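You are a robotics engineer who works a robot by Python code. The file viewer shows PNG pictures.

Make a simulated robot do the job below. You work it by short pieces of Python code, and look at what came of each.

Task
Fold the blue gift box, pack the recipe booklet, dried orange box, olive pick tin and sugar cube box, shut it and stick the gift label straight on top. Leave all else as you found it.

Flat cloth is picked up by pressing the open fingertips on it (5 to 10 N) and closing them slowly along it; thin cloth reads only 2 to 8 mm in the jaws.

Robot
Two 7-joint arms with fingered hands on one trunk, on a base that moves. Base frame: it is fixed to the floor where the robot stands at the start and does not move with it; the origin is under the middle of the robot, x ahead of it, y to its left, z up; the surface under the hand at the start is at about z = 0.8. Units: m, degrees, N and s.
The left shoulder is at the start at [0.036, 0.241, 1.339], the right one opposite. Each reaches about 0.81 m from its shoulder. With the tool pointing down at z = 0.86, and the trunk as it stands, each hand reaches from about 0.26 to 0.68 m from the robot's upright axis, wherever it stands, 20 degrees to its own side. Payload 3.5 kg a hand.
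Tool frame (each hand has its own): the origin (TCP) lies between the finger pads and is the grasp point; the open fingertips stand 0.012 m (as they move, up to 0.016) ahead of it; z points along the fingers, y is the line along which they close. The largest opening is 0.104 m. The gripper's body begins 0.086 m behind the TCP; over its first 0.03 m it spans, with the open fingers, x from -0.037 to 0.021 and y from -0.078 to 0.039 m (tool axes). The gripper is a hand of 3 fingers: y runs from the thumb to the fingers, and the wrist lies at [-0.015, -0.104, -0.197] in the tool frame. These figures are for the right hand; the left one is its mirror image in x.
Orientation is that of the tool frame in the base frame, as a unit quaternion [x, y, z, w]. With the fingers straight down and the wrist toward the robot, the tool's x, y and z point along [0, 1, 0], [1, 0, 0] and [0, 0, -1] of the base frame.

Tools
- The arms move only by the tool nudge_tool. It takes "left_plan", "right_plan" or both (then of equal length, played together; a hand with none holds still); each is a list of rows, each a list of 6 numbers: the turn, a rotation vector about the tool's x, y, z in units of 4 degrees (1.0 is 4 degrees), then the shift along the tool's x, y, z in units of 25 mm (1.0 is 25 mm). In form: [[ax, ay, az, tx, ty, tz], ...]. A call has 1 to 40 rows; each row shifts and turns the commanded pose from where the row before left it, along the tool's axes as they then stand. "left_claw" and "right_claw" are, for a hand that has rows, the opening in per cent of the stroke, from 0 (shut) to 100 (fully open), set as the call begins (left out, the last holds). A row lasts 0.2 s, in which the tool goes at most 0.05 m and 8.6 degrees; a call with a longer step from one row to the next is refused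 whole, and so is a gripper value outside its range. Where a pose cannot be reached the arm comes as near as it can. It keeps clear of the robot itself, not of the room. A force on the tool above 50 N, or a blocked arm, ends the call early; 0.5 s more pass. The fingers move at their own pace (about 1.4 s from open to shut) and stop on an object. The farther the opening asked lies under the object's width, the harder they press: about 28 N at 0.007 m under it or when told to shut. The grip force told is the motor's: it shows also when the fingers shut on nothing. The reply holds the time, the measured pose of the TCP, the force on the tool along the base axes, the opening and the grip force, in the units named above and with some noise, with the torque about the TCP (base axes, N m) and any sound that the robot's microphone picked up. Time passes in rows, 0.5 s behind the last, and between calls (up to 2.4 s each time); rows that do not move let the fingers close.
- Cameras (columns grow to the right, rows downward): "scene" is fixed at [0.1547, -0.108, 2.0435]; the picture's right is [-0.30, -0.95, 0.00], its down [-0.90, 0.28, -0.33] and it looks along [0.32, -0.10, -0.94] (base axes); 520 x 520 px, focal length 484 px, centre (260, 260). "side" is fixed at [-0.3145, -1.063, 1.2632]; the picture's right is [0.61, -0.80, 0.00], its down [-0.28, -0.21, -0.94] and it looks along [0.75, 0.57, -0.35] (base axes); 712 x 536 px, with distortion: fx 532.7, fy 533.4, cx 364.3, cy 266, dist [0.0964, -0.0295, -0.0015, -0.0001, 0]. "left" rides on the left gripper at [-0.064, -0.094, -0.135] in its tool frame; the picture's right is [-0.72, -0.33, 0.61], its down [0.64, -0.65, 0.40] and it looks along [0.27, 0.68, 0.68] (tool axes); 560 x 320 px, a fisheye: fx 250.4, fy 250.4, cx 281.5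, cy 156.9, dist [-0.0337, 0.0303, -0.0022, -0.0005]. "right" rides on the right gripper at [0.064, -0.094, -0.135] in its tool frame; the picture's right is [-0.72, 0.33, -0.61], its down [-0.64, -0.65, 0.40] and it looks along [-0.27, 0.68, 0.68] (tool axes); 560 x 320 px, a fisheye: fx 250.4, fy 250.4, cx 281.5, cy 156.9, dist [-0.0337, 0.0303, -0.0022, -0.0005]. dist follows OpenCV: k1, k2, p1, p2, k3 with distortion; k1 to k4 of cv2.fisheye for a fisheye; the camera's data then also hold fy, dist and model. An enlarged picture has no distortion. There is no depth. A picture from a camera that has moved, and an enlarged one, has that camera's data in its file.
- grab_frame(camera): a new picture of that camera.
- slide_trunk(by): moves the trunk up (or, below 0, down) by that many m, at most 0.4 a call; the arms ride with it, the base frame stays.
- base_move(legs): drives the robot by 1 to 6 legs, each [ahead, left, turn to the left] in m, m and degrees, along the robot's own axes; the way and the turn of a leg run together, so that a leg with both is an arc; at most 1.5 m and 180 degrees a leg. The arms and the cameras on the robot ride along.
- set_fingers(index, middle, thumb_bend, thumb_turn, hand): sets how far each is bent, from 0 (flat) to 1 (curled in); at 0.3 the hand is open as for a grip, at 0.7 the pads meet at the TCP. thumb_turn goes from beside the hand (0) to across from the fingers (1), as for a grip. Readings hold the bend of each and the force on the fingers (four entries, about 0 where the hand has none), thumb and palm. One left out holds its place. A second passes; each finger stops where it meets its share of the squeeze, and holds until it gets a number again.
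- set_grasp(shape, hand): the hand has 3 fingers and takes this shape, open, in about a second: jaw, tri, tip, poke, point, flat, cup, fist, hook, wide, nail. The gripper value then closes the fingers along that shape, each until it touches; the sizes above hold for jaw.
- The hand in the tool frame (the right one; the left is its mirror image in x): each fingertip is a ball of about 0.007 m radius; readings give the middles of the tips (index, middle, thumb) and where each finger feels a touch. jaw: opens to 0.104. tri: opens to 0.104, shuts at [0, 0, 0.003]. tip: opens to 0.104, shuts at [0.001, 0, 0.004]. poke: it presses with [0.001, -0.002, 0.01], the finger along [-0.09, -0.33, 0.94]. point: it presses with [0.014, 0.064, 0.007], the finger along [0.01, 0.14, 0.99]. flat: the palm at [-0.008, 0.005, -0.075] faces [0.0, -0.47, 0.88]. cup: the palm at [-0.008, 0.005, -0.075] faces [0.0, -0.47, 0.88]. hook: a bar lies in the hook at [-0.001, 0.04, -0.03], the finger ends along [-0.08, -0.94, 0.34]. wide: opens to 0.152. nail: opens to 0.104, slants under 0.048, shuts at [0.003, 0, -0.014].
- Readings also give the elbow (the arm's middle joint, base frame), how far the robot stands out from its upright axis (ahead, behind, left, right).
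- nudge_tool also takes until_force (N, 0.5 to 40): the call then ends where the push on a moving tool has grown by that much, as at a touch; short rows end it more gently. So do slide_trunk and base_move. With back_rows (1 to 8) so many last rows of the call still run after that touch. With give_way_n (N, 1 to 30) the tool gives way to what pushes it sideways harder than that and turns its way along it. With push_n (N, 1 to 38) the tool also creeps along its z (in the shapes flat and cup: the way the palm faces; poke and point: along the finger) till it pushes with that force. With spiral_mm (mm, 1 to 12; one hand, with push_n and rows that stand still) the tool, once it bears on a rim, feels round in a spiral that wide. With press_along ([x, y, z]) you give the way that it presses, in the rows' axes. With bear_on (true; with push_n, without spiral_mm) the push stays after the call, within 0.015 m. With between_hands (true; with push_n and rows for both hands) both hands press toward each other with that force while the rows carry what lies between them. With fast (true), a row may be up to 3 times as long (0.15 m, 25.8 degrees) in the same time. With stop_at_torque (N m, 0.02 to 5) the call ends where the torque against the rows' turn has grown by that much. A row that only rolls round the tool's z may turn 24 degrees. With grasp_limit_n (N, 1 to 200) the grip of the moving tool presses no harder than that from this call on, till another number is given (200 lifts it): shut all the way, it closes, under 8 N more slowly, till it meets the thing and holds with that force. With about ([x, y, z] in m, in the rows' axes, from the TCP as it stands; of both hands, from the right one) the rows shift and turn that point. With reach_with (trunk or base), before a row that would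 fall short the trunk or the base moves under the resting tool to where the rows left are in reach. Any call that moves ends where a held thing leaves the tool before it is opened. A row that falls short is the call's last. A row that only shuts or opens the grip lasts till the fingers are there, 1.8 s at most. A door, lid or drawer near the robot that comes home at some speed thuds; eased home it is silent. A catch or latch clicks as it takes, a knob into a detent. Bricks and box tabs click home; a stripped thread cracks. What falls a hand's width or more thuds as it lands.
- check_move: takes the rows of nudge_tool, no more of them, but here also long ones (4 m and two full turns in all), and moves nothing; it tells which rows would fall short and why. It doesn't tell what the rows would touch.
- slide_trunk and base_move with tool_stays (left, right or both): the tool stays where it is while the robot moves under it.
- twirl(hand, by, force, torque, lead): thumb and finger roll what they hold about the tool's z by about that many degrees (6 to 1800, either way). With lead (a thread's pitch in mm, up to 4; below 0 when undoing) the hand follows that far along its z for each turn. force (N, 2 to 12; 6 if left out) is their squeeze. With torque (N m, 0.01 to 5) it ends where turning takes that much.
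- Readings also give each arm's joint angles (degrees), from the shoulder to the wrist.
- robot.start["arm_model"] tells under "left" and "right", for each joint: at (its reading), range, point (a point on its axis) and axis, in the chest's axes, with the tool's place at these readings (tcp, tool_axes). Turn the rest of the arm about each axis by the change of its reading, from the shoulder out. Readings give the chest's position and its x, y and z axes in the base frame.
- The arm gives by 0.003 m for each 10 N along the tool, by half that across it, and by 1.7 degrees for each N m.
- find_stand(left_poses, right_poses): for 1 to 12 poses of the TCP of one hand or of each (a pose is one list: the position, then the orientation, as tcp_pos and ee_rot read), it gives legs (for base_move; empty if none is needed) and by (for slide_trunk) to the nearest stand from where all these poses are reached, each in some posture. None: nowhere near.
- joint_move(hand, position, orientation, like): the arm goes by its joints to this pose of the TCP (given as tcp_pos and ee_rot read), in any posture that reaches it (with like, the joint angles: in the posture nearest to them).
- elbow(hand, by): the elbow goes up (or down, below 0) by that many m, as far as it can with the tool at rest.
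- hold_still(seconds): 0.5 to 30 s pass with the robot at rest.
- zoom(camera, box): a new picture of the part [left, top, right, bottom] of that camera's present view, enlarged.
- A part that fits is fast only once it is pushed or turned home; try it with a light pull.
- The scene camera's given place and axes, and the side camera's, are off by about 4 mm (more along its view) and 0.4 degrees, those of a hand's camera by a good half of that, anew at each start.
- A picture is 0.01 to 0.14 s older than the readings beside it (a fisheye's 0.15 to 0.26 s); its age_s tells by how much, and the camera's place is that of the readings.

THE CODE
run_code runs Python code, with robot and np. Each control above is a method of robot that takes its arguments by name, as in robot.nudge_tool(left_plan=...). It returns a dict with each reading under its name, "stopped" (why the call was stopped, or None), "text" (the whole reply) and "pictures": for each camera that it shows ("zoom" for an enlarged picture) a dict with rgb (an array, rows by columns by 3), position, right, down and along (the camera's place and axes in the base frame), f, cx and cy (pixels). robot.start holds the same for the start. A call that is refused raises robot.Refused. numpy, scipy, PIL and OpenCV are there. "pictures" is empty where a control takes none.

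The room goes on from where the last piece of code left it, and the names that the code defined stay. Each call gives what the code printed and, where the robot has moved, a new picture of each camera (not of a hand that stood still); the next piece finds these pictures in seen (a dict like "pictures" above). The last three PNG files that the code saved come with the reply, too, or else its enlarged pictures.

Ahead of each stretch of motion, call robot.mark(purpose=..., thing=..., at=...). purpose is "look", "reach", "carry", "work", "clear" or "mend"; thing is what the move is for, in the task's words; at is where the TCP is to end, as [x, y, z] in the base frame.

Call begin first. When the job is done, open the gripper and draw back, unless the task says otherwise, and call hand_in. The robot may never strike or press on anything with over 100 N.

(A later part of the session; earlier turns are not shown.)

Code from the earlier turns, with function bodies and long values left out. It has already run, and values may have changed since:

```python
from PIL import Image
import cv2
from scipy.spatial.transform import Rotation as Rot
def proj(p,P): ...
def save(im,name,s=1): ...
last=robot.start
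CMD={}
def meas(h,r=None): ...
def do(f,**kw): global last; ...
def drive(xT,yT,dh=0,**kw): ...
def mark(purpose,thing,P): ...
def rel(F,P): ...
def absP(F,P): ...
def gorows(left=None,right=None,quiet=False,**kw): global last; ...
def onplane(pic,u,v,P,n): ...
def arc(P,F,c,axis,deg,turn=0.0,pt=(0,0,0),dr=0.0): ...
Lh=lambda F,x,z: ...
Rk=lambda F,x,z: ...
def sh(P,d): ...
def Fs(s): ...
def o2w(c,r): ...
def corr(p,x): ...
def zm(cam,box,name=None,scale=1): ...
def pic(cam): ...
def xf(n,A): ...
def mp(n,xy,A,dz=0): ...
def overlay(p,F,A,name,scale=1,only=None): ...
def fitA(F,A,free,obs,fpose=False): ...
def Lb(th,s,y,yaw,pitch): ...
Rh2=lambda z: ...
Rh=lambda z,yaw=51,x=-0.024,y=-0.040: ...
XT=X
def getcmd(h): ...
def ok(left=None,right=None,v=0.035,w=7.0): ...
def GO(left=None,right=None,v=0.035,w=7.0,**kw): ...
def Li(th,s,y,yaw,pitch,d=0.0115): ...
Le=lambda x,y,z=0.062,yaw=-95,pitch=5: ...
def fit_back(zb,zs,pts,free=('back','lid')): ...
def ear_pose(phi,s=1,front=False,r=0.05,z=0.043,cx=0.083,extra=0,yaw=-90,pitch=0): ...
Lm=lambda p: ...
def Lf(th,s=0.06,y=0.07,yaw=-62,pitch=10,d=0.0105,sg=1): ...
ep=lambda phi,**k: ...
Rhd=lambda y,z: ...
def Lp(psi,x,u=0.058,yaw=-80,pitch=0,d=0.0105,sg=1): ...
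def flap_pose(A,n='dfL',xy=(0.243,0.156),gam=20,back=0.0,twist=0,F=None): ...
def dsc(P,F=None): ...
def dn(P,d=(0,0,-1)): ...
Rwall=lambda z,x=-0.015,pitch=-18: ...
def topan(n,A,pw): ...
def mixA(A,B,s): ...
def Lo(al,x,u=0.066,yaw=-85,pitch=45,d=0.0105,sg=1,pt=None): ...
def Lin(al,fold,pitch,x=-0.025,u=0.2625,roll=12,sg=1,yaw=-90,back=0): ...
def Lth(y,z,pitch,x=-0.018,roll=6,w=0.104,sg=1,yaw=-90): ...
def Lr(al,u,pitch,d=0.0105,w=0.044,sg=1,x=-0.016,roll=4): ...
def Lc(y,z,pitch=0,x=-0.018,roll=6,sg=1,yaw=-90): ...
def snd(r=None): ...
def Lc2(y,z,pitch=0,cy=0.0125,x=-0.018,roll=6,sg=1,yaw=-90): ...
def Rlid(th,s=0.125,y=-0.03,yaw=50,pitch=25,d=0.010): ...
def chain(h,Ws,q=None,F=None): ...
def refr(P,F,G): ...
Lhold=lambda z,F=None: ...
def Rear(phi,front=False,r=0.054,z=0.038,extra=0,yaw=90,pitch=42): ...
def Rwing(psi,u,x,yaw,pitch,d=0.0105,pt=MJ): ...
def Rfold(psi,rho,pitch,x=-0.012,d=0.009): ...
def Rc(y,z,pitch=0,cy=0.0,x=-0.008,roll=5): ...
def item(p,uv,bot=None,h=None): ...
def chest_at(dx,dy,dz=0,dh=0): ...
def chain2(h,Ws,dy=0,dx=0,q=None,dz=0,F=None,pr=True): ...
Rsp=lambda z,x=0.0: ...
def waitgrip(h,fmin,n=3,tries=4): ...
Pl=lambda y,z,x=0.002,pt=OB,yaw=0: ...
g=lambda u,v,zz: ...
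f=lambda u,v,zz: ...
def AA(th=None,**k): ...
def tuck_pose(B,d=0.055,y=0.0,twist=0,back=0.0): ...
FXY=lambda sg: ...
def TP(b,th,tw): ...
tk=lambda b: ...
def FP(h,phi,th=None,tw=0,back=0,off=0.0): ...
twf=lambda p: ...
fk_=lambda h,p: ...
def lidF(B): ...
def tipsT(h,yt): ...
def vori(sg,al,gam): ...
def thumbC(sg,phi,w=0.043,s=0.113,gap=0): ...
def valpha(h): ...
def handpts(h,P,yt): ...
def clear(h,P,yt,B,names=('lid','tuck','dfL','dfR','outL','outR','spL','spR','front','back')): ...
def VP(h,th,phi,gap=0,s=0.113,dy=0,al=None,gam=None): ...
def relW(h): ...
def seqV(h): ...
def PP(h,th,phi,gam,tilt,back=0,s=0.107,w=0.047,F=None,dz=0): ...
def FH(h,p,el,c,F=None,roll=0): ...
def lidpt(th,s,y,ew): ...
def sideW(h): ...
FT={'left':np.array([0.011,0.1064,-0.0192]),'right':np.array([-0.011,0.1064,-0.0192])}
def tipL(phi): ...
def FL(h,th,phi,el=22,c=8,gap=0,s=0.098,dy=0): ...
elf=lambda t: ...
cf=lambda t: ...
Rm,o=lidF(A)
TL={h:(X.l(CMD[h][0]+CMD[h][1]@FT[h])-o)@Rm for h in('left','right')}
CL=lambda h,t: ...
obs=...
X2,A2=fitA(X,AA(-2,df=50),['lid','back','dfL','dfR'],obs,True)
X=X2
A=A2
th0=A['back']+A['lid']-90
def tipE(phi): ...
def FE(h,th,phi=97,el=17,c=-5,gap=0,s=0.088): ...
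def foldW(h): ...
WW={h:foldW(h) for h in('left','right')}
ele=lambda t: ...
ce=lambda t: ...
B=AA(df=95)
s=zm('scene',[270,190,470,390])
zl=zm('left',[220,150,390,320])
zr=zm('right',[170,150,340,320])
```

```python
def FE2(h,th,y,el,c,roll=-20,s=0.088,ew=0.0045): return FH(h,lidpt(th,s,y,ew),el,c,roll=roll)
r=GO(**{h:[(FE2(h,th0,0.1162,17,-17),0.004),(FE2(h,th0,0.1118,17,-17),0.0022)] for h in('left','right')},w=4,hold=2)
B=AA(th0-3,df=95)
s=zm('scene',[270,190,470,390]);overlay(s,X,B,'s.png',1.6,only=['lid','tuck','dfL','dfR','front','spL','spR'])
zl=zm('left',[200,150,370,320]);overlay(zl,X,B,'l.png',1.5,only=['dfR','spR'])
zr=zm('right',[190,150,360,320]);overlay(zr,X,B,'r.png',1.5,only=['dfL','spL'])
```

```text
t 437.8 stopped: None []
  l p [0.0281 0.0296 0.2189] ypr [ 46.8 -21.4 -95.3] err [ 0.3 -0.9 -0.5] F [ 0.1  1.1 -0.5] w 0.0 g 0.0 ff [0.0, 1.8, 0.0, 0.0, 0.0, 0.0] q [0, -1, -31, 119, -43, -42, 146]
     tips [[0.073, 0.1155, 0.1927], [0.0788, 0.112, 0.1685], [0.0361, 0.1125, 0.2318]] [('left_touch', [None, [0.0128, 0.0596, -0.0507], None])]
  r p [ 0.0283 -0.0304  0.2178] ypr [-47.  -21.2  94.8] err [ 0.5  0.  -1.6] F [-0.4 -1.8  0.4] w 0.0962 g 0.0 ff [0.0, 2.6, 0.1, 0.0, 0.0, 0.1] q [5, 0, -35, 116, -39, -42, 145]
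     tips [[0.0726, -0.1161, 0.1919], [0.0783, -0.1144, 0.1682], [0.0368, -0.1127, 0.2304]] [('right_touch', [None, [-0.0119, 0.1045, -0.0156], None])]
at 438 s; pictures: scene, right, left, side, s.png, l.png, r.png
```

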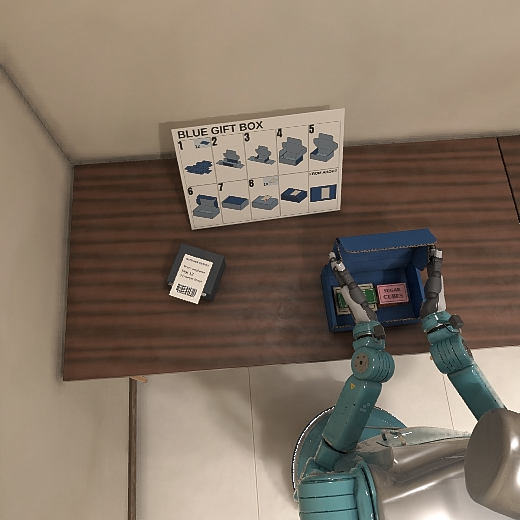

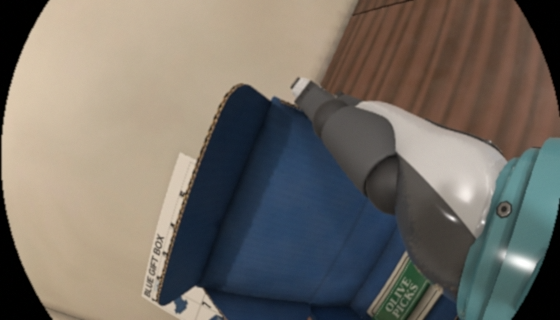

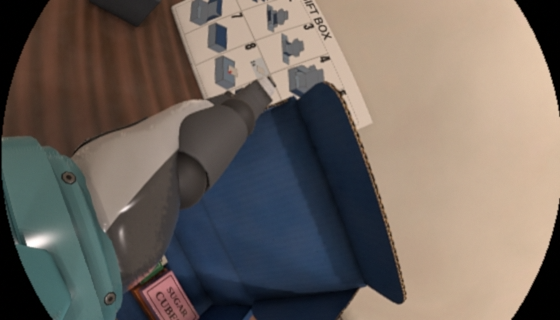

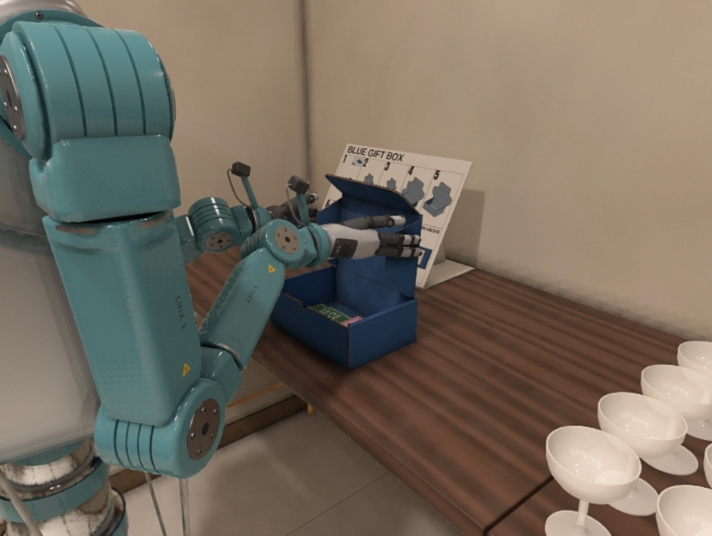

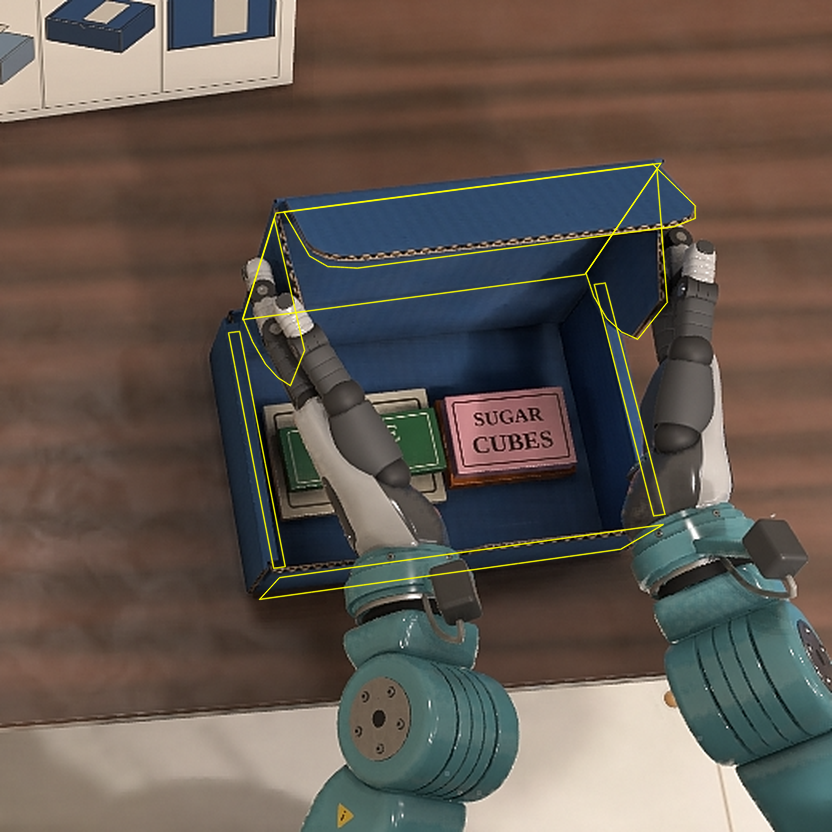

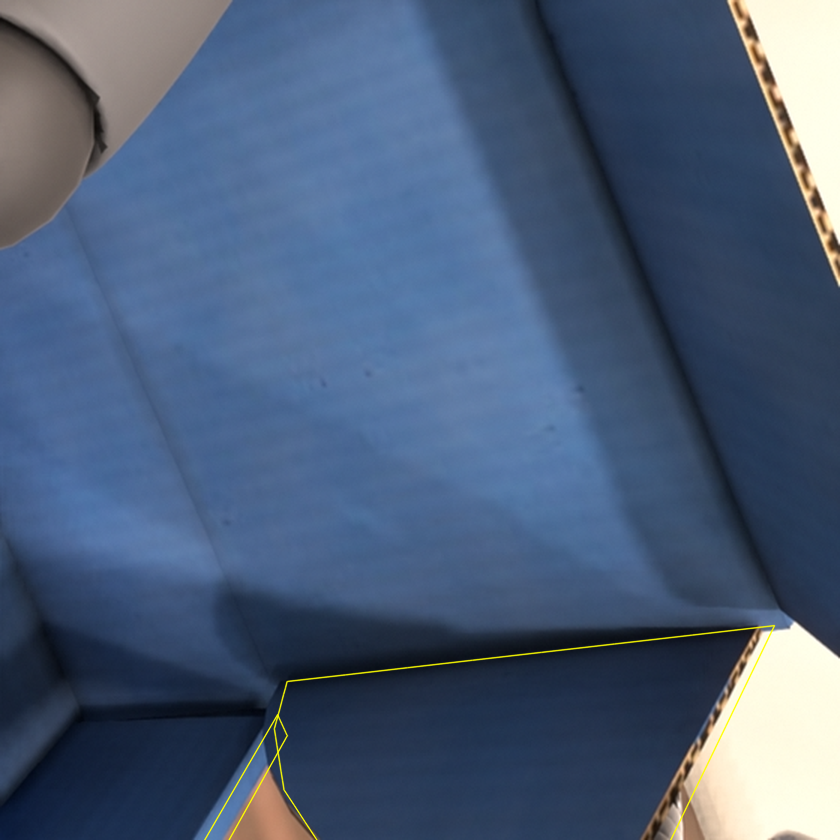

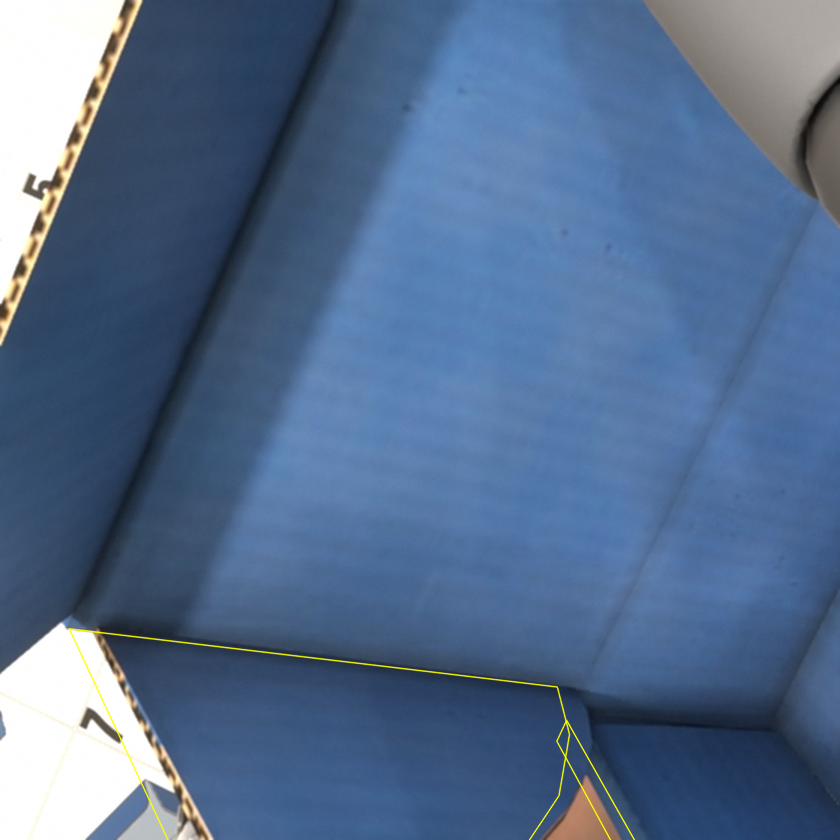

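```python
f2=np.array([0,0.766,0.643]);n2=np.array([0,-0.643,0.766])
def dots(p,pts,name,k=1.5):
    im=np.array(Image.fromarray(p['rgb']).resize((int(p['rgb'].shape[1]*k),int(p['rgb'].shape[0]*k)),Image.LANCZOS))
    for u in proj(p,np.array(pts))*k: cv2.circle(im,(int(u[0]),int(u[1])),3,(255,255,0),-1)
    save(im,name)
sd=zm('side',[330,195,440,285]);P,R=meas('right')
dots(sd,[P+R@(FT['right']-d*f2) for d in np.arange(0,0.111,0.01)],'sd.png',1.3)
s2=zm('scene',[315,235,395,315]);P,R=meas('left')
dots(s2,[P+R@(FT['left']-d*f2) for d in np.arange(0,0.111,0.01)],'s.png',1.6)
obs=[(s,1.6,'front',(-0.158,0.1165),(277,571)),(s,1.6,'front',(-0.078,0.1165),(251,594)),(s,1.6,'lid',(0.309,0.1085),(279,206)),(s,1.6,'lid',(0.309,-0.1085),(659,166)),(s,1.6,'dfR',(0.2775,-0.179),(662,295)),(s,1.6,'outL',(0.079,0.119),(210,360)),
(zl,1.5,'dfR',(0.302,-0.1085),(753,631)),(zl,1.5,'lid',(0.157,-0.1085),(277,683)),(zr,1.5,'dfL',(0.302,0.1085),(102,631)),(zr,1.5,'lid',(0.157,0.1085),(578,690))]
X2,A2=fitA(X,AA(-4,df=95),['lid','back','dfR'],obs,True);print(A2['back']+A2['lid']-90)
Rm,o=lidF(A2)
for h in('left','right'):
    P,R=meas(h);print(((X2.l(P+R@FT[h])-o)@Rm).round(4))
```

```text
{'lid': np.float64(-8.1), 'back': np.float64(91.9), 'dfR': np.float64(97.4)} [ 2.6  0.4 -0.4] res mm [0.7 3.4 2.9 2.2 3.6 1.2 4.9 2.9 7.9 3.4]
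-6.227227785943143
[0.0869 0.1109 0.0087]
[ 0.0864 -0.1119  0.007 ]
at 438 s; pictures: sd.png, s.png
```

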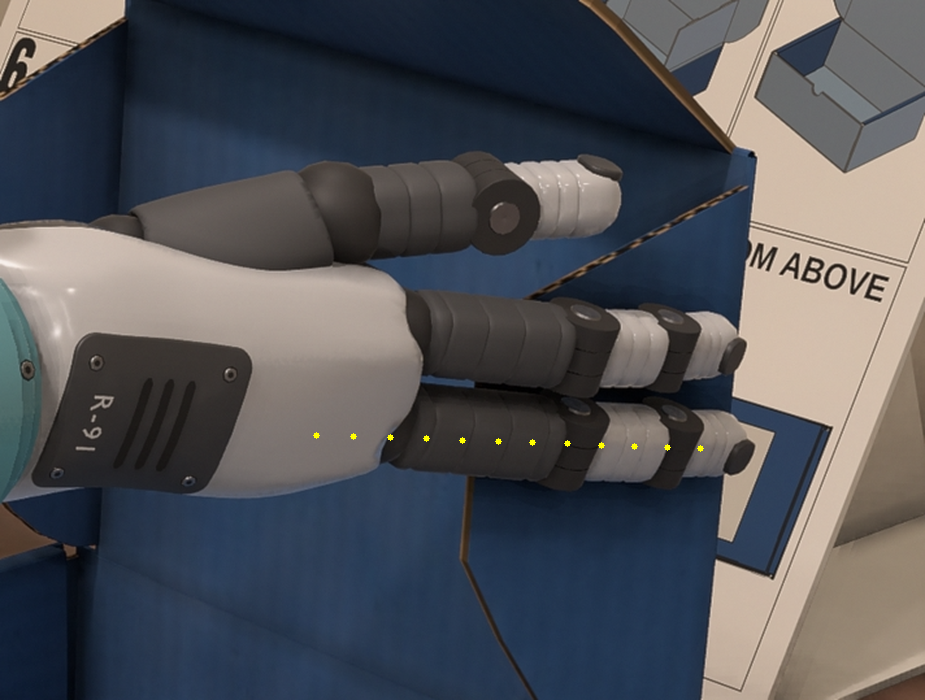

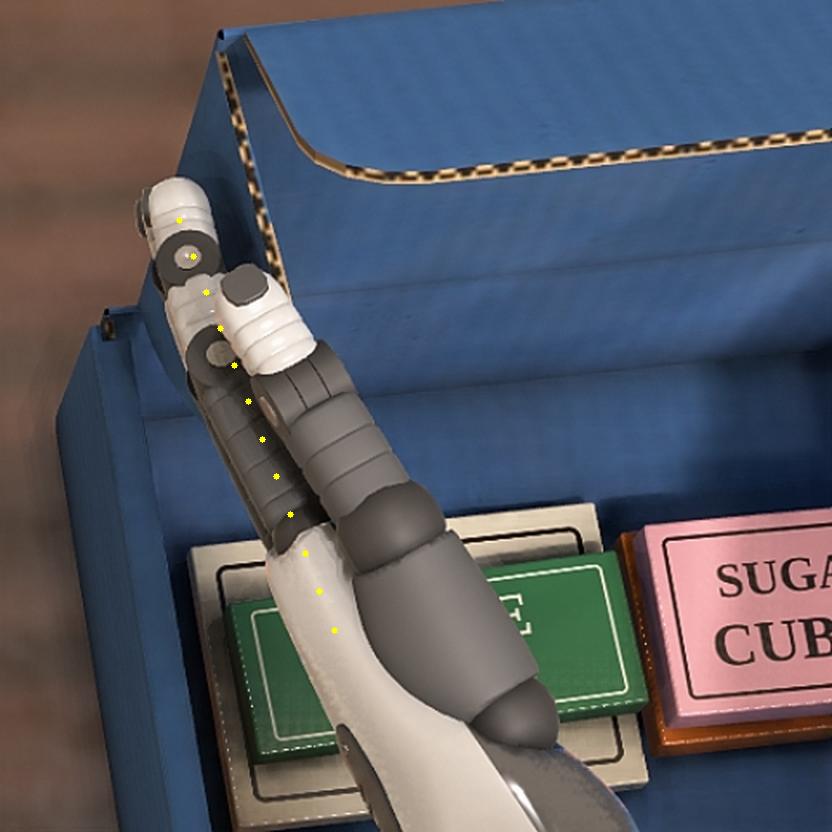

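```python
def FE3(h,phi,ew95,gap=0):
    p=np.radians(phi);p0=np.radians(95)
    return FE2(h,th0,0.1135+0.0705*(np.cos(p)-np.cos(p0))+gap,17,-17,ew=ew95+0.0705*(np.sin(p)-np.sin(p0)))
def redo(h):
    return [(FE3(h,p,0.0045),0.013) for p in(80,65,52)]+[(FE3(h,51,0.0,gap=0.005),0.008),(FE3(h,51,-0.0055,gap=0.004),0.008)]+[(FE3(h,p,-0.0055),0.009) for p in(53,62,72,82,92)]+[(FE3(h,95,-0.0055,gap=-0.003),0.004)]
r=GO(left=redo('left'),right=redo('right'),hold=2)
B=AA(th0,df=95)
s=zm('scene',[270,190,470,390]);overlay(s,X,B,'s.png',1.6,only=['lid','tuck','dfL','dfR','front','spL','spR'])
sd=zm('side',[330,195,440,315],'sd.png',1.3)
```

```text
t 441.5 stopped: None []
  l p [0.0375 0.0287 0.2181] ypr [ 47.  -21.1 -95.2] err [-0.3 -0.5 -1.1] F [-0.9  2.4 -0.1] w 0.0 g 0.1 ff [0.1, 3.4, 0.1, 0.0, 0.0, 0.0] q [2, -1, -30, 118, -42, -42, 146]
     tips [[0.0822, 0.1149, 0.1923], [0.087, 0.1138, 0.1677], [0.0453, 0.1115, 0.2314]] [('left_touch', [None, [0.0123, 0.1045, -0.0182], None])]
  r p [ 0.0399 -0.0302  0.2168] ypr [-47.2 -21.2  94.7] err [ 2.1 -1.  -2.4] F [ 0.9 -2.9  0.3] w 0.0962 g 0.1 ff [0.0, 3.0, 0.0, 0.0, 0.0, 0.0] q [7, 0, -34, 114, -38, -41, 145]
     tips [[0.0838, -0.116, 0.191], [0.0904, -0.1134, 0.1664], [0.0481, -0.1124, 0.2296]] [('right_touch', [None, [-0.0126, 0.0885, -0.0261], None])]
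at 442 s; pictures: scene, right, left, side, s.png, sd.png
```

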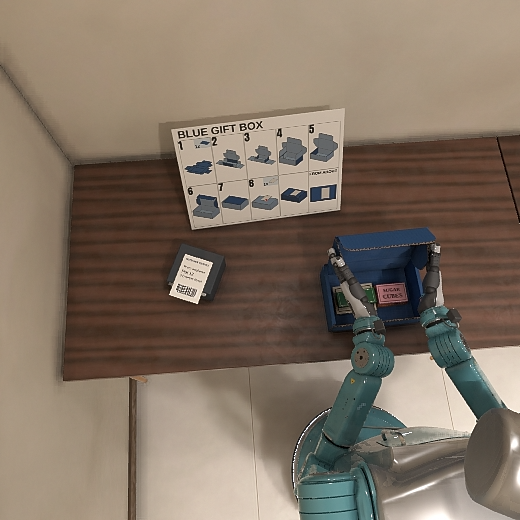

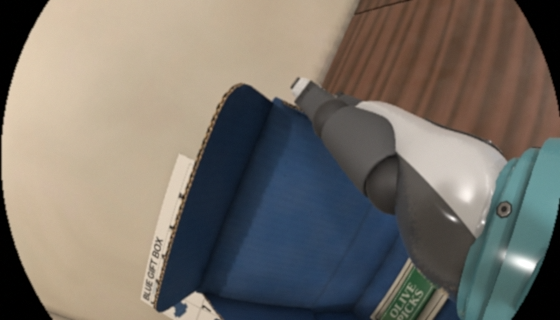

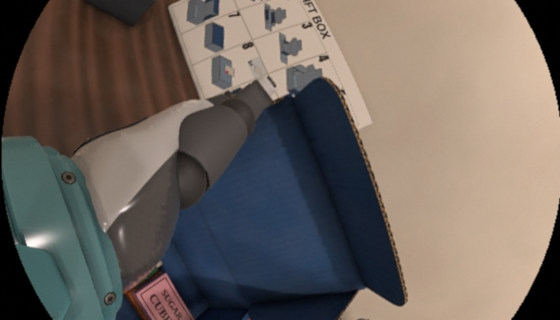

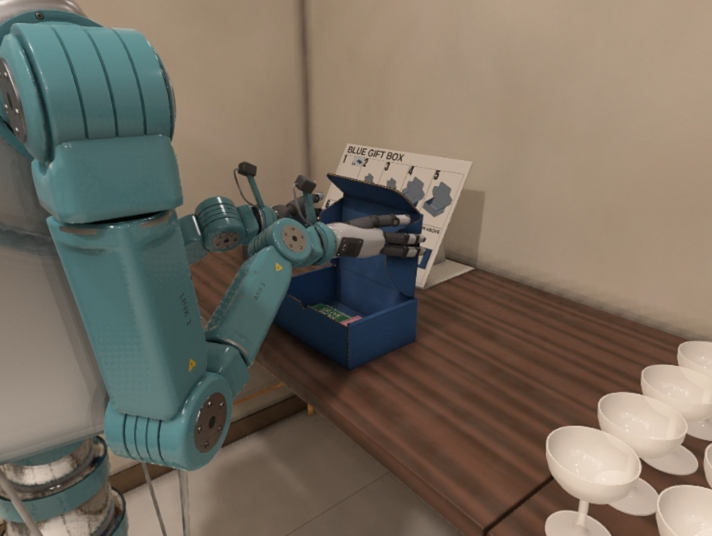

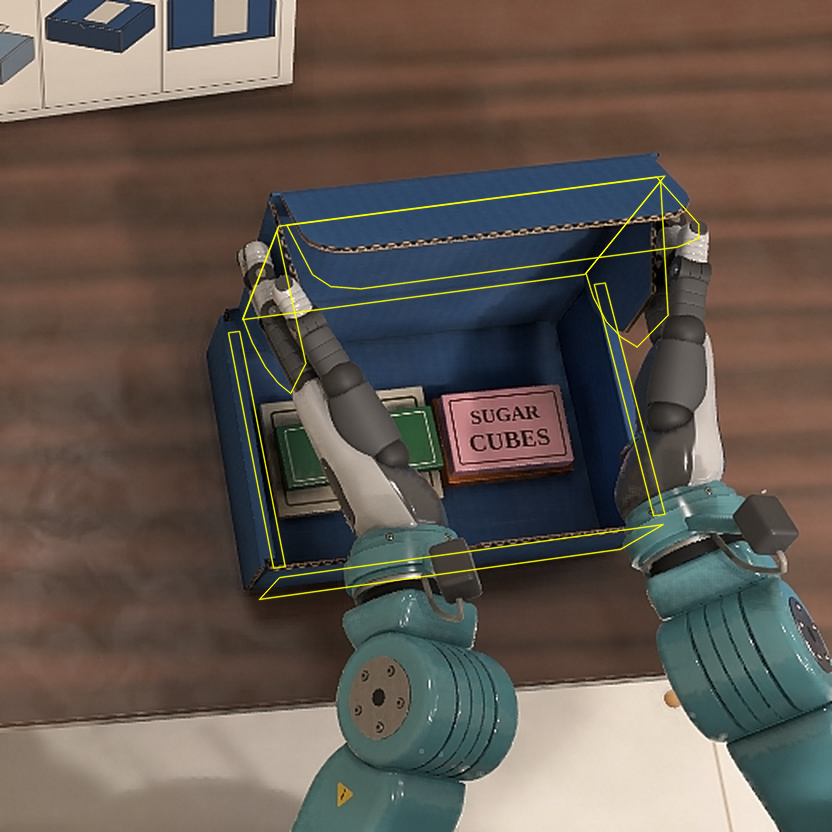

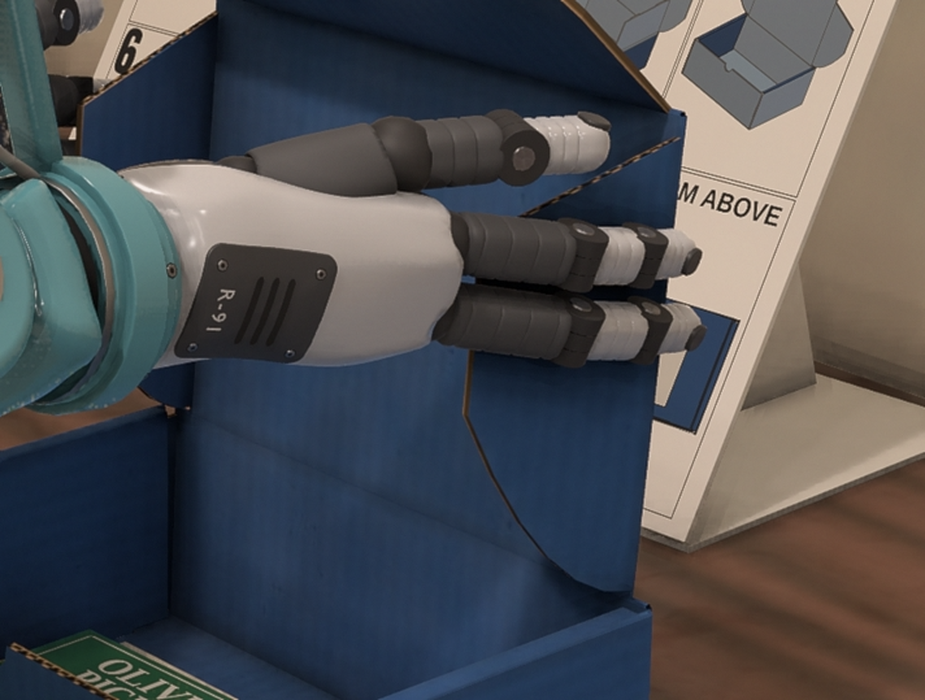

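```python
r=GO(**{h:[(FE3(h,95,-0.0055,gap=-0.006),0.003)] for h in('left','right')},hold=2)
s=zm('scene',[270,190,470,390],'s.png',1.6)
zl=zm('left',[200,150,370,320],'l.png',1.5)
zr=zm('right',[190,150,360,320],'r.png',1.5)
```

```text
t 443.1 stopped: None []
  l p [0.0396 0.0272 0.219 ] ypr [ 47.5 -20.9 -94.9] err [ 1.7  1.1 -0.2] F [ 1.   4.8 -0.7] w 0.0 g 0.0 ff [0.0, 5.6, 0.0, 0.0, 0.0, 0.0] q [2, -2, -30, 117, -43, -42, 146]
     tips [[0.0837, 0.1138, 0.1938], [0.0899, 0.1107, 0.1701], [0.0469, 0.11, 0.2328]] [('left_touch', [None, [0.0118, 0.1048, -0.0181], None])]
  r p [ 0.0388 -0.0281  0.2176] ypr [-47.7 -20.8  94.5] err [ 1.  -1.9 -1.6] F [-2.1 -6.5  0.4] w 0.0 g 0.0 ff [0.8, 5.6, 0.0, 0.0, 0.0, 0.1] q [6, -1, -34, 114, -40, -42, 145]
     tips [[0.0831, -0.1144, 0.1924], [0.0882, -0.1138, 0.1678], [0.0464, -0.1103, 0.231]] [('right_touch', [[0.0102, 0.0921, -0.0203], [-0.0118, 0.1033, -0.0207], None])]
at 443 s; pictures: scene, right, side, s.png, l.png, r.png
```

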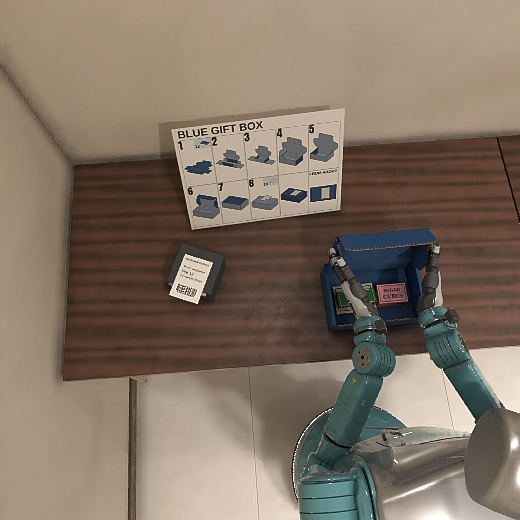

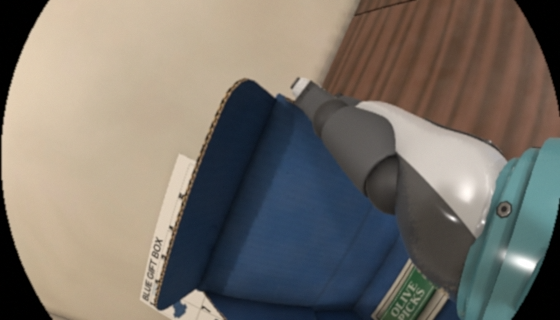

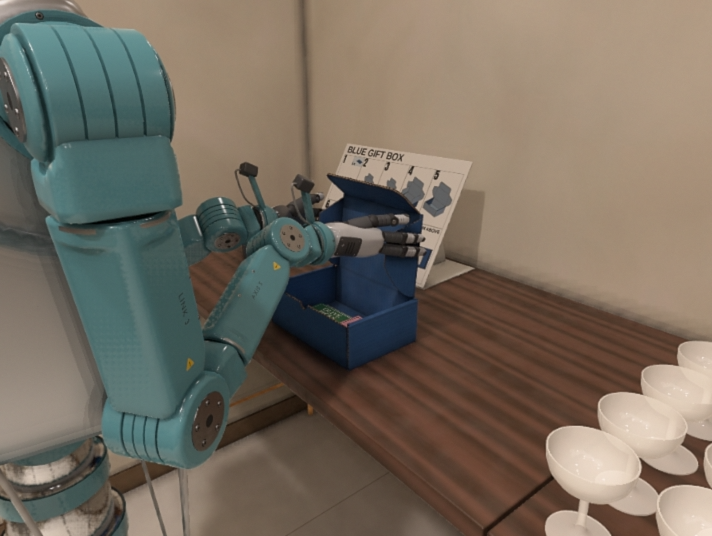

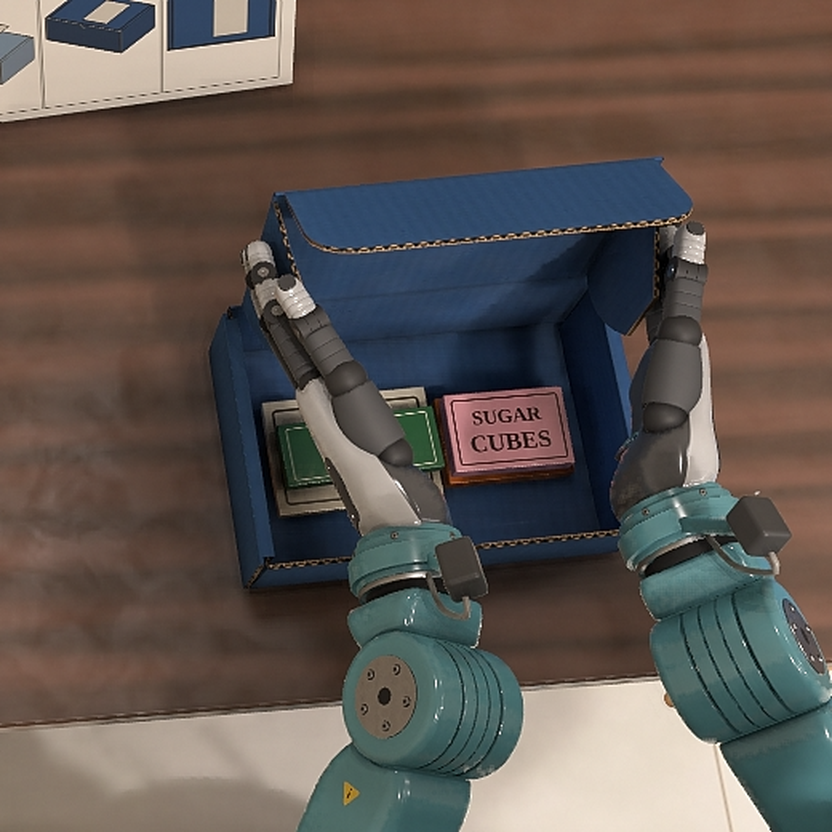

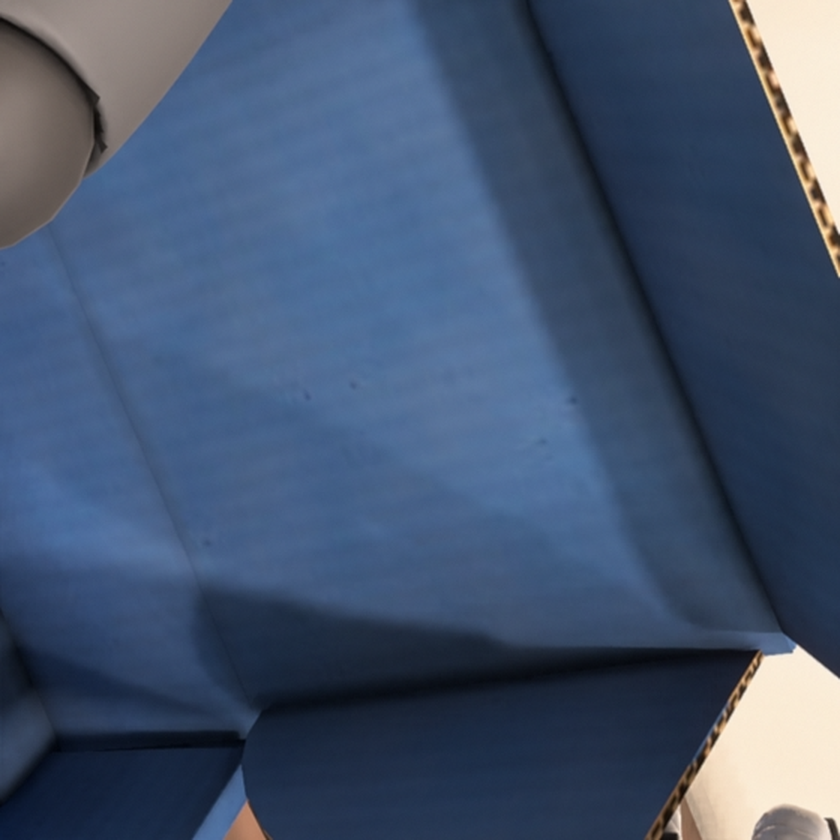

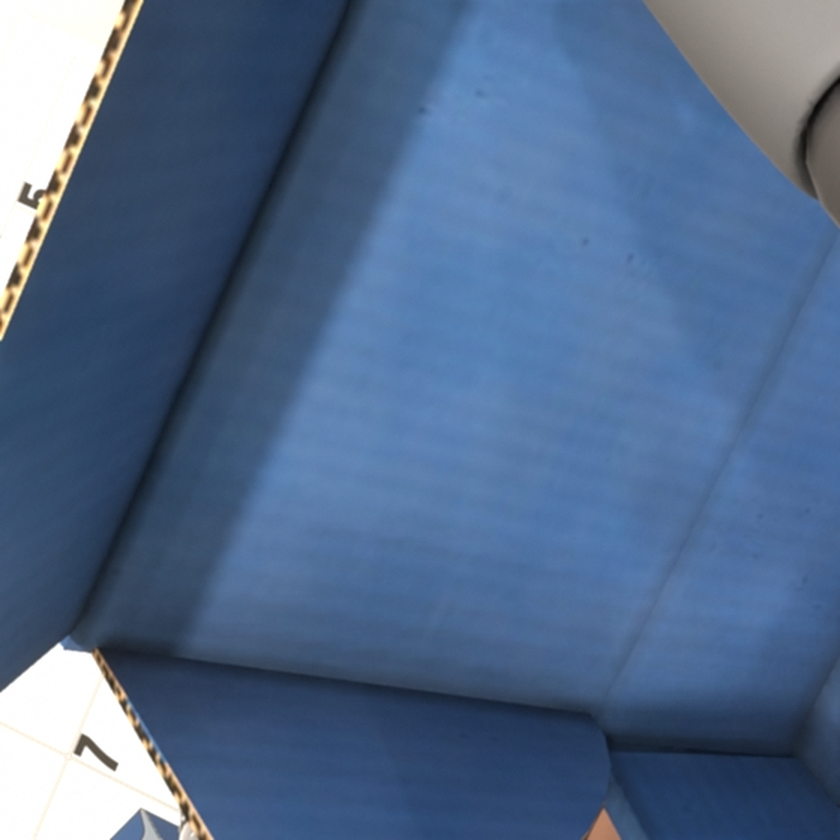

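```python
obs=[(s,1.6,'front',(-0.158,0.1165),(274,566)),(s,1.6,'front',(-0.078,0.1165),(249,589)),(s,1.6,'lid',(0.309,0.1085),(277,199)),(s,1.6,'lid',(0.309,-0.1085),(660,164)),(s,1.6,'dfR',(0.2775,-0.179),(657,293)),(s,1.6,'outL',(0.079,0.119),(209,354)),(s,1.6,'dfR',(0.223,-0.179),(627,334)),
(zl,1.5,'dfR',(0.302,-0.1085),(753,651)),(zl,1.5,'lid',(0.157,-0.1085),(258,712)),(zr,1.5,'dfL',(0.302,0.1085),(99,651)),(zr,1.5,'lid',(0.157,0.1085),(597,716))]
X2,A2=fitA(X,AA(-7,df=97),['lid','back','dfR'],obs,True);print(A2['back']+A2['lid']-90)
X=X2;FR=X;A=A2;A['dfL']=A['dfR'];thn=A['back']+A['lid']-90
Rm,o=lidF(A);print(o)
TL={h:(X.l(CMD[h][0]+CMD[h][1]@FT[h])-o)@Rm for h in('left','right')};print(TL)
overlay(s,X,A,'s.png',1.6,only=['lid','tuck','dfL','dfR','front','spL','spR'])
ele=lambda t:np.interp(t,[thn,27,58,74],[17,14,25,30]);ce=lambda t:np.interp(t,[27,50,74],[-17,3,8])
def CL(h,t,gap=0,ds=0):
    sg=1 if h=='left' else -1
    p=lidpt(t,TL[h][0]+ds,TL[h][1]+sg*gap,TL[h][2]);p[1]*=sg
    return FH(h,p,ele(t),ce(t),roll=-20)
for h in('left','right'):
    P=CL(h,thn);print(np.linalg.norm(P[0]-CMD[h][0]),np.degrees(Rot.from_matrix(P[1].T@CMD[h][1]).magnitude()))
    chain(h,[CL(h,t) for t in(5,15,27,38,50,62,74)],F=XT)
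print(ok(**{h:[CL(h,t) for t in(5,15,27,38,50,62,74)] for h in('left','right')}))
```

```text
{'lid': np.float64(-8.2), 'back': np.float64(91.9), 'dfR': np.float64(99.1)} [ 5.3  1.1 -0.7] res mm [0.5 3.  3.  3.3 2.4 0.6 2.  4.6 2.6 6.  3.3]
-6.353990024807388
[0.07544866 0.         0.08095879]
{'left': array([0.08804832, 0.10748891, 0.00264748]), 'right': array([ 0.08835957, -0.10749269, -0.00014766])}
0.0012588830722101297 0.74950996327912
[0.123 0.165 0.218] [ -1.  -1. -31. 120. -45. -40. 147.] 0.0 0.0 [[-0.33, 0.34, 0.13], [-0.1, 0.21, 0.22]]
[0.108 0.165 0.214] [ -5.  -1. -32. 121. -49. -37. 149.] 0.0 0.0 [[-0.35, 0.34, 0.13], [-0.11, 0.21, 0.21]]
[0.09  0.164 0.206] [ -9.  -1. -32. 121. -55. -33. 152.] 0.0 0.0 [[-0.37, 0.33, 0.14], [-0.13, 0.21, 0.2]]
[0.067 0.174 0.204] [ -8.  13. -33. 129. -36. -37. 151.] 0.0 0.0 [[-0.36, 0.41, 0.14], [-0.14, 0.25, 0.21]]
[0.047 0.188 0.199] [ -6.  28. -33. 133. -20. -34. 154.] 0.0 0.0 [[-0.35, 0.49, 0.16], [-0.15, 0.3, 0.21]]
[0.039 0.192 0.19 ] [ -6.  33. -33. 134. -14. -34. 155.] 0.0 0.0 [[-0.35, 0.51, 0.17], [-0.15, 0.31, 0.22]]
[0.036 0.196 0.178] [ -5.  36. -34. 133.  -8. -33. 157.] 0.0 0.0 [[-0.34, 0.52, 0.18], [-0.14, 0.32, 0.21]]
0.0012588830722102158 0.7495099632791453
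[0.129 0.113 0.219] [  3.  -1. -35. 116. -43. -40. 146.] 0.0 0.0 [[-0.31, -0.1, 0.13], [-0.09, 0.05, 0.22]]
[0.113 0.112 0.215] [ -1.  -1. -35. 118. -47. -38. 148.] 0.0 0.0 [[-0.32, -0.1, 0.13], [-0.1, 0.05, 0.21]]
[0.095 0.112 0.207] [ -5.  -1. -35. 118. -52. -34. 151.] 0.0 0.0 [[-0.35, -0.1, 0.14], [-0.12, 0.05, 0.2]]
[0.072 0.099 0.206] [ -3.  13. -37. 126. -33. -37. 149.] 0.0 0.0 [[-0.33, -0.17, 0.14], [-0.13, 0.0, 0.21]]
[0.053 0.083 0.202] [  0.  28. -38. 130. -16. -35. 152.] 0.0 0.0 [[-0.31, -0.25, 0.16], [-0.13, -0.05, 0.22]]
[0.046 0.079 0.192] [  1.  32. -39. 131. -10. -35. 153.] 0.0 0.0 [[-0.31, -0.27, 0.17], [-0.13, -0.06, 0.22]]
[0.042 0.074 0.18 ] [  3.  35. -39. 131.  -4. -34. 154.] 0.0 0.0 [[-0.3, -0.28, 0.18], [-0.12, -0.07, 0.21]]
True
at 443 s; pictures: scene, side, s.png
```

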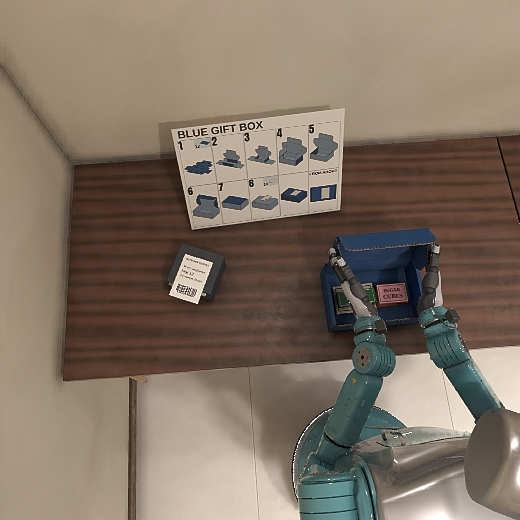

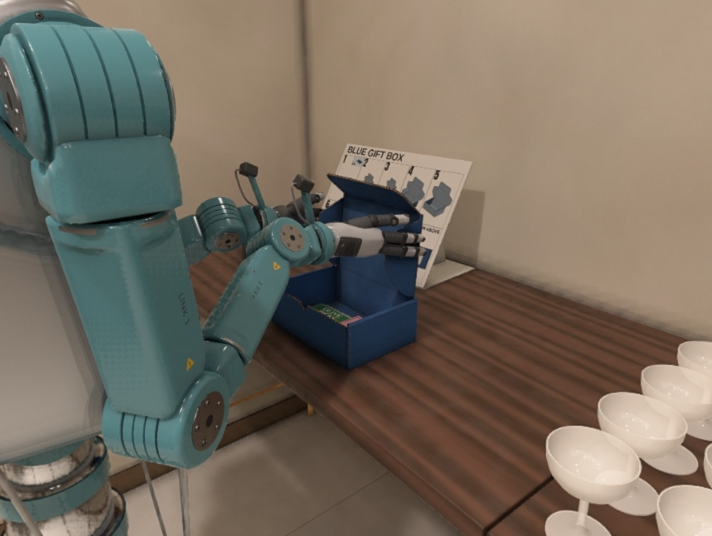

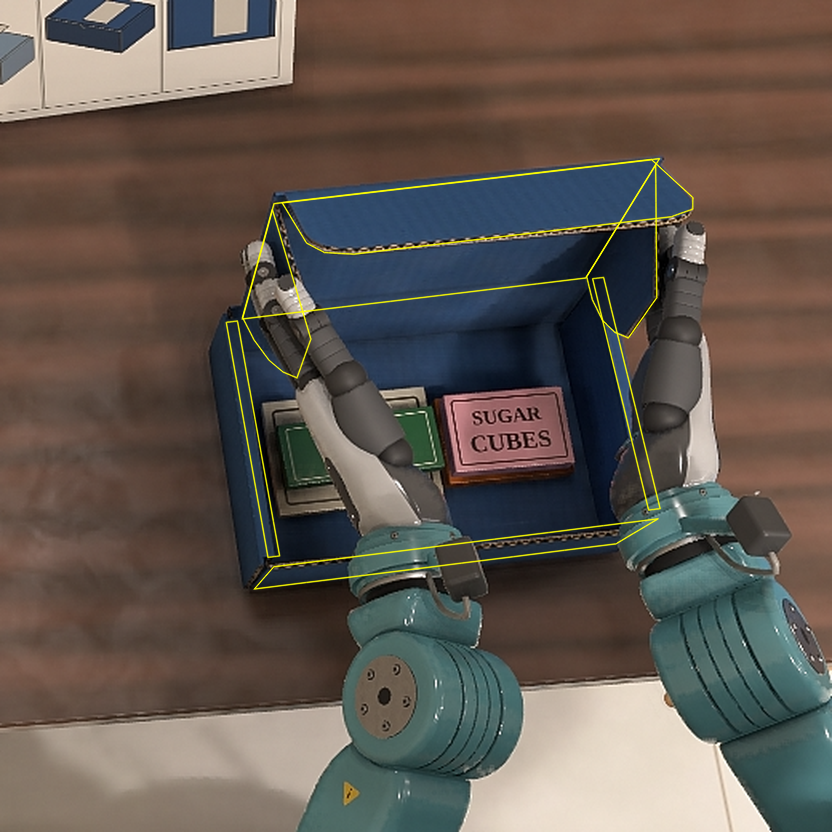

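```python
rle=lambda t:np.interp(t,[thn,12,30,55],[-20,-32,-32,-22])
def CL(h,t,gap=0,ds=0):
    sg=1 if h=='left' else -1
    p=lidpt(t,TL[h][0]+ds,TL[h][1]+sg*gap,TL[h][2]);p[1]*=sg
    return FH(h,p,ele(t),ce(t),roll=rle(t))
for t in(thn,5,15,27,38,50,74):
    P=CL('left',t);Rm,o=lidF(AA(t));print(t,[((X.l(P[0]+P[1]@np.array(q))-o)@Rm).round(3).tolist() for q in last['left_fingertips']])
mark('work','lid of the gift box',CL('left',72))
r=GO(**{h:[(CL(h,t,gap=-0.001),0.007) for t in(0,6,12,17,22,27,32,37)] for h in('left','right')},w=5,hold=1)
B=AA(37)
s=zm('scene',[270,190,470,390]);overlay(s,X,B,'s.png',1.6,only=['lid','tuck','dfL','dfR','front','spL','spR'])
sd=zm('side',[300,205,440,365]);overlay(sd,X,B,'sd.png',1.3,only=['lid','tuck','dfR','spR'])
```

```text
-6.353990024807388 [[0.112, 0.112, 0.012], [0.089, 0.109, 0.003], [0.146, 0.109, 0.053]]
5 [[0.112, 0.115, 0.009], [0.089, 0.109, 0.003], [0.152, 0.115, 0.044]]
15 [[0.112, 0.116, 0.006], [0.089, 0.109, 0.003], [0.157, 0.118, 0.036]]
27 [[0.112, 0.116, 0.001], [0.089, 0.109, 0.003], [0.162, 0.118, 0.022]]
38 [[0.11, 0.117, -0.007], [0.089, 0.109, 0.003], [0.163, 0.126, -0.001]]
50 [[0.105, 0.118, -0.014], [0.088, 0.109, 0.002], [0.155, 0.133, -0.025]]
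74 [[0.093, 0.118, -0.02], [0.088, 0.109, 0.002], [0.129, 0.136, -0.056]]
CHECK left hand would fall short: row 8 (row 8: the arm would meet the robot's body; short by 0.005 m and 0.0 degrees; another posture of the arm reaches the last pose; with reach_with the robot looks for a place from which the rows are in reach)
left fingertips at the last pose, as now bent (base frame): [[0.41, -0.376, 0.972], [0.414, -0.385, 0.949], [0.374, -0.362, 1.009]]
right fingertips at the last pose, as now bent (base frame): [[0.37, -0.603, 0.975], [0.376, -0.598, 0.95], [0.331, -0.605, 1.011]]
Traceback (most recent call last):
  File "code199", line 9, in <module>
    r=GO(**{h:[(CL(h,t,gap=-0.001),0.007) for t in(0,6,12,17,22,27,32,37)] for h in('left','right')},w=5,hold=1)
  File "code41", line 9, in GO
    assert ok(left,right,v,w),'not in reach'
           ~~^^^^^^^^^^^^^^^^
AssertionError: not in reach
at 443 s; pictures: scene, side
```

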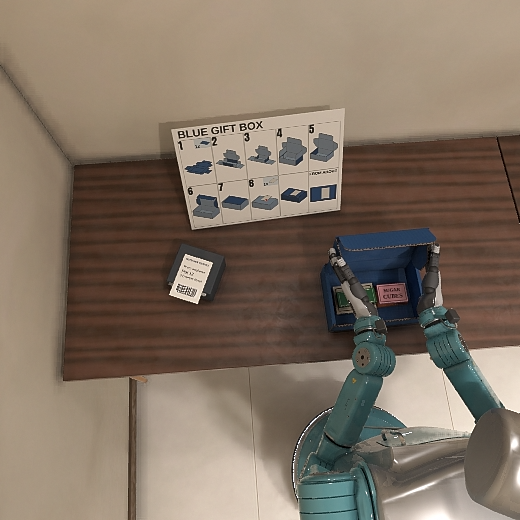

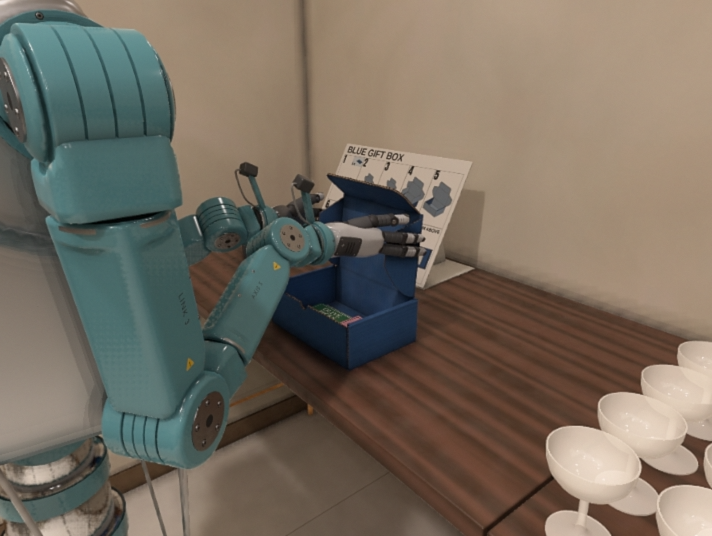

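```python
for e27,c20,rl in[(18,-15,-29),(20,-14,-28),(22,-13,-28)]:
    ele=lambda t:np.interp(t,[thn,27,58,74],[17,e27,27,30]);ce=lambda t:np.interp(t,[thn,15,24,50,74],[-17,c20,c20,3,8]);rle=lambda t:np.interp(t,[thn,12,30,55],[-20,rl,rl,-22])
    g=ok(**{h:[(CL(h,t,gap=-0.001),0.007) for t in(0,6,12,17,22,27,32,37,44,52,60,68,74)] for h in('left','right')},w=5)
    print(e27,c20,rl,g)
    for t in(15,27,38):
        P=CL('left',t);Rm,o=lidF(AA(t));print('  ',t,[((X.l(P[0]+P[1]@np.array(q))-o)@Rm).round(3).tolist() for q in last['left_fingertips']])
    if g: break
```

```text
18 -15 -29 True
   15 [[0.112, 0.116, 0.004], [0.089, 0.109, 0.003], [0.159, 0.118, 0.031]]
   27 [[0.112, 0.116, -0.002], [0.089, 0.109, 0.003], [0.163, 0.12, 0.015]]
   38 [[0.109, 0.117, -0.008], [0.089, 0.109, 0.002], [0.162, 0.127, -0.006]]
at 443 s; pictures: scene, side
```

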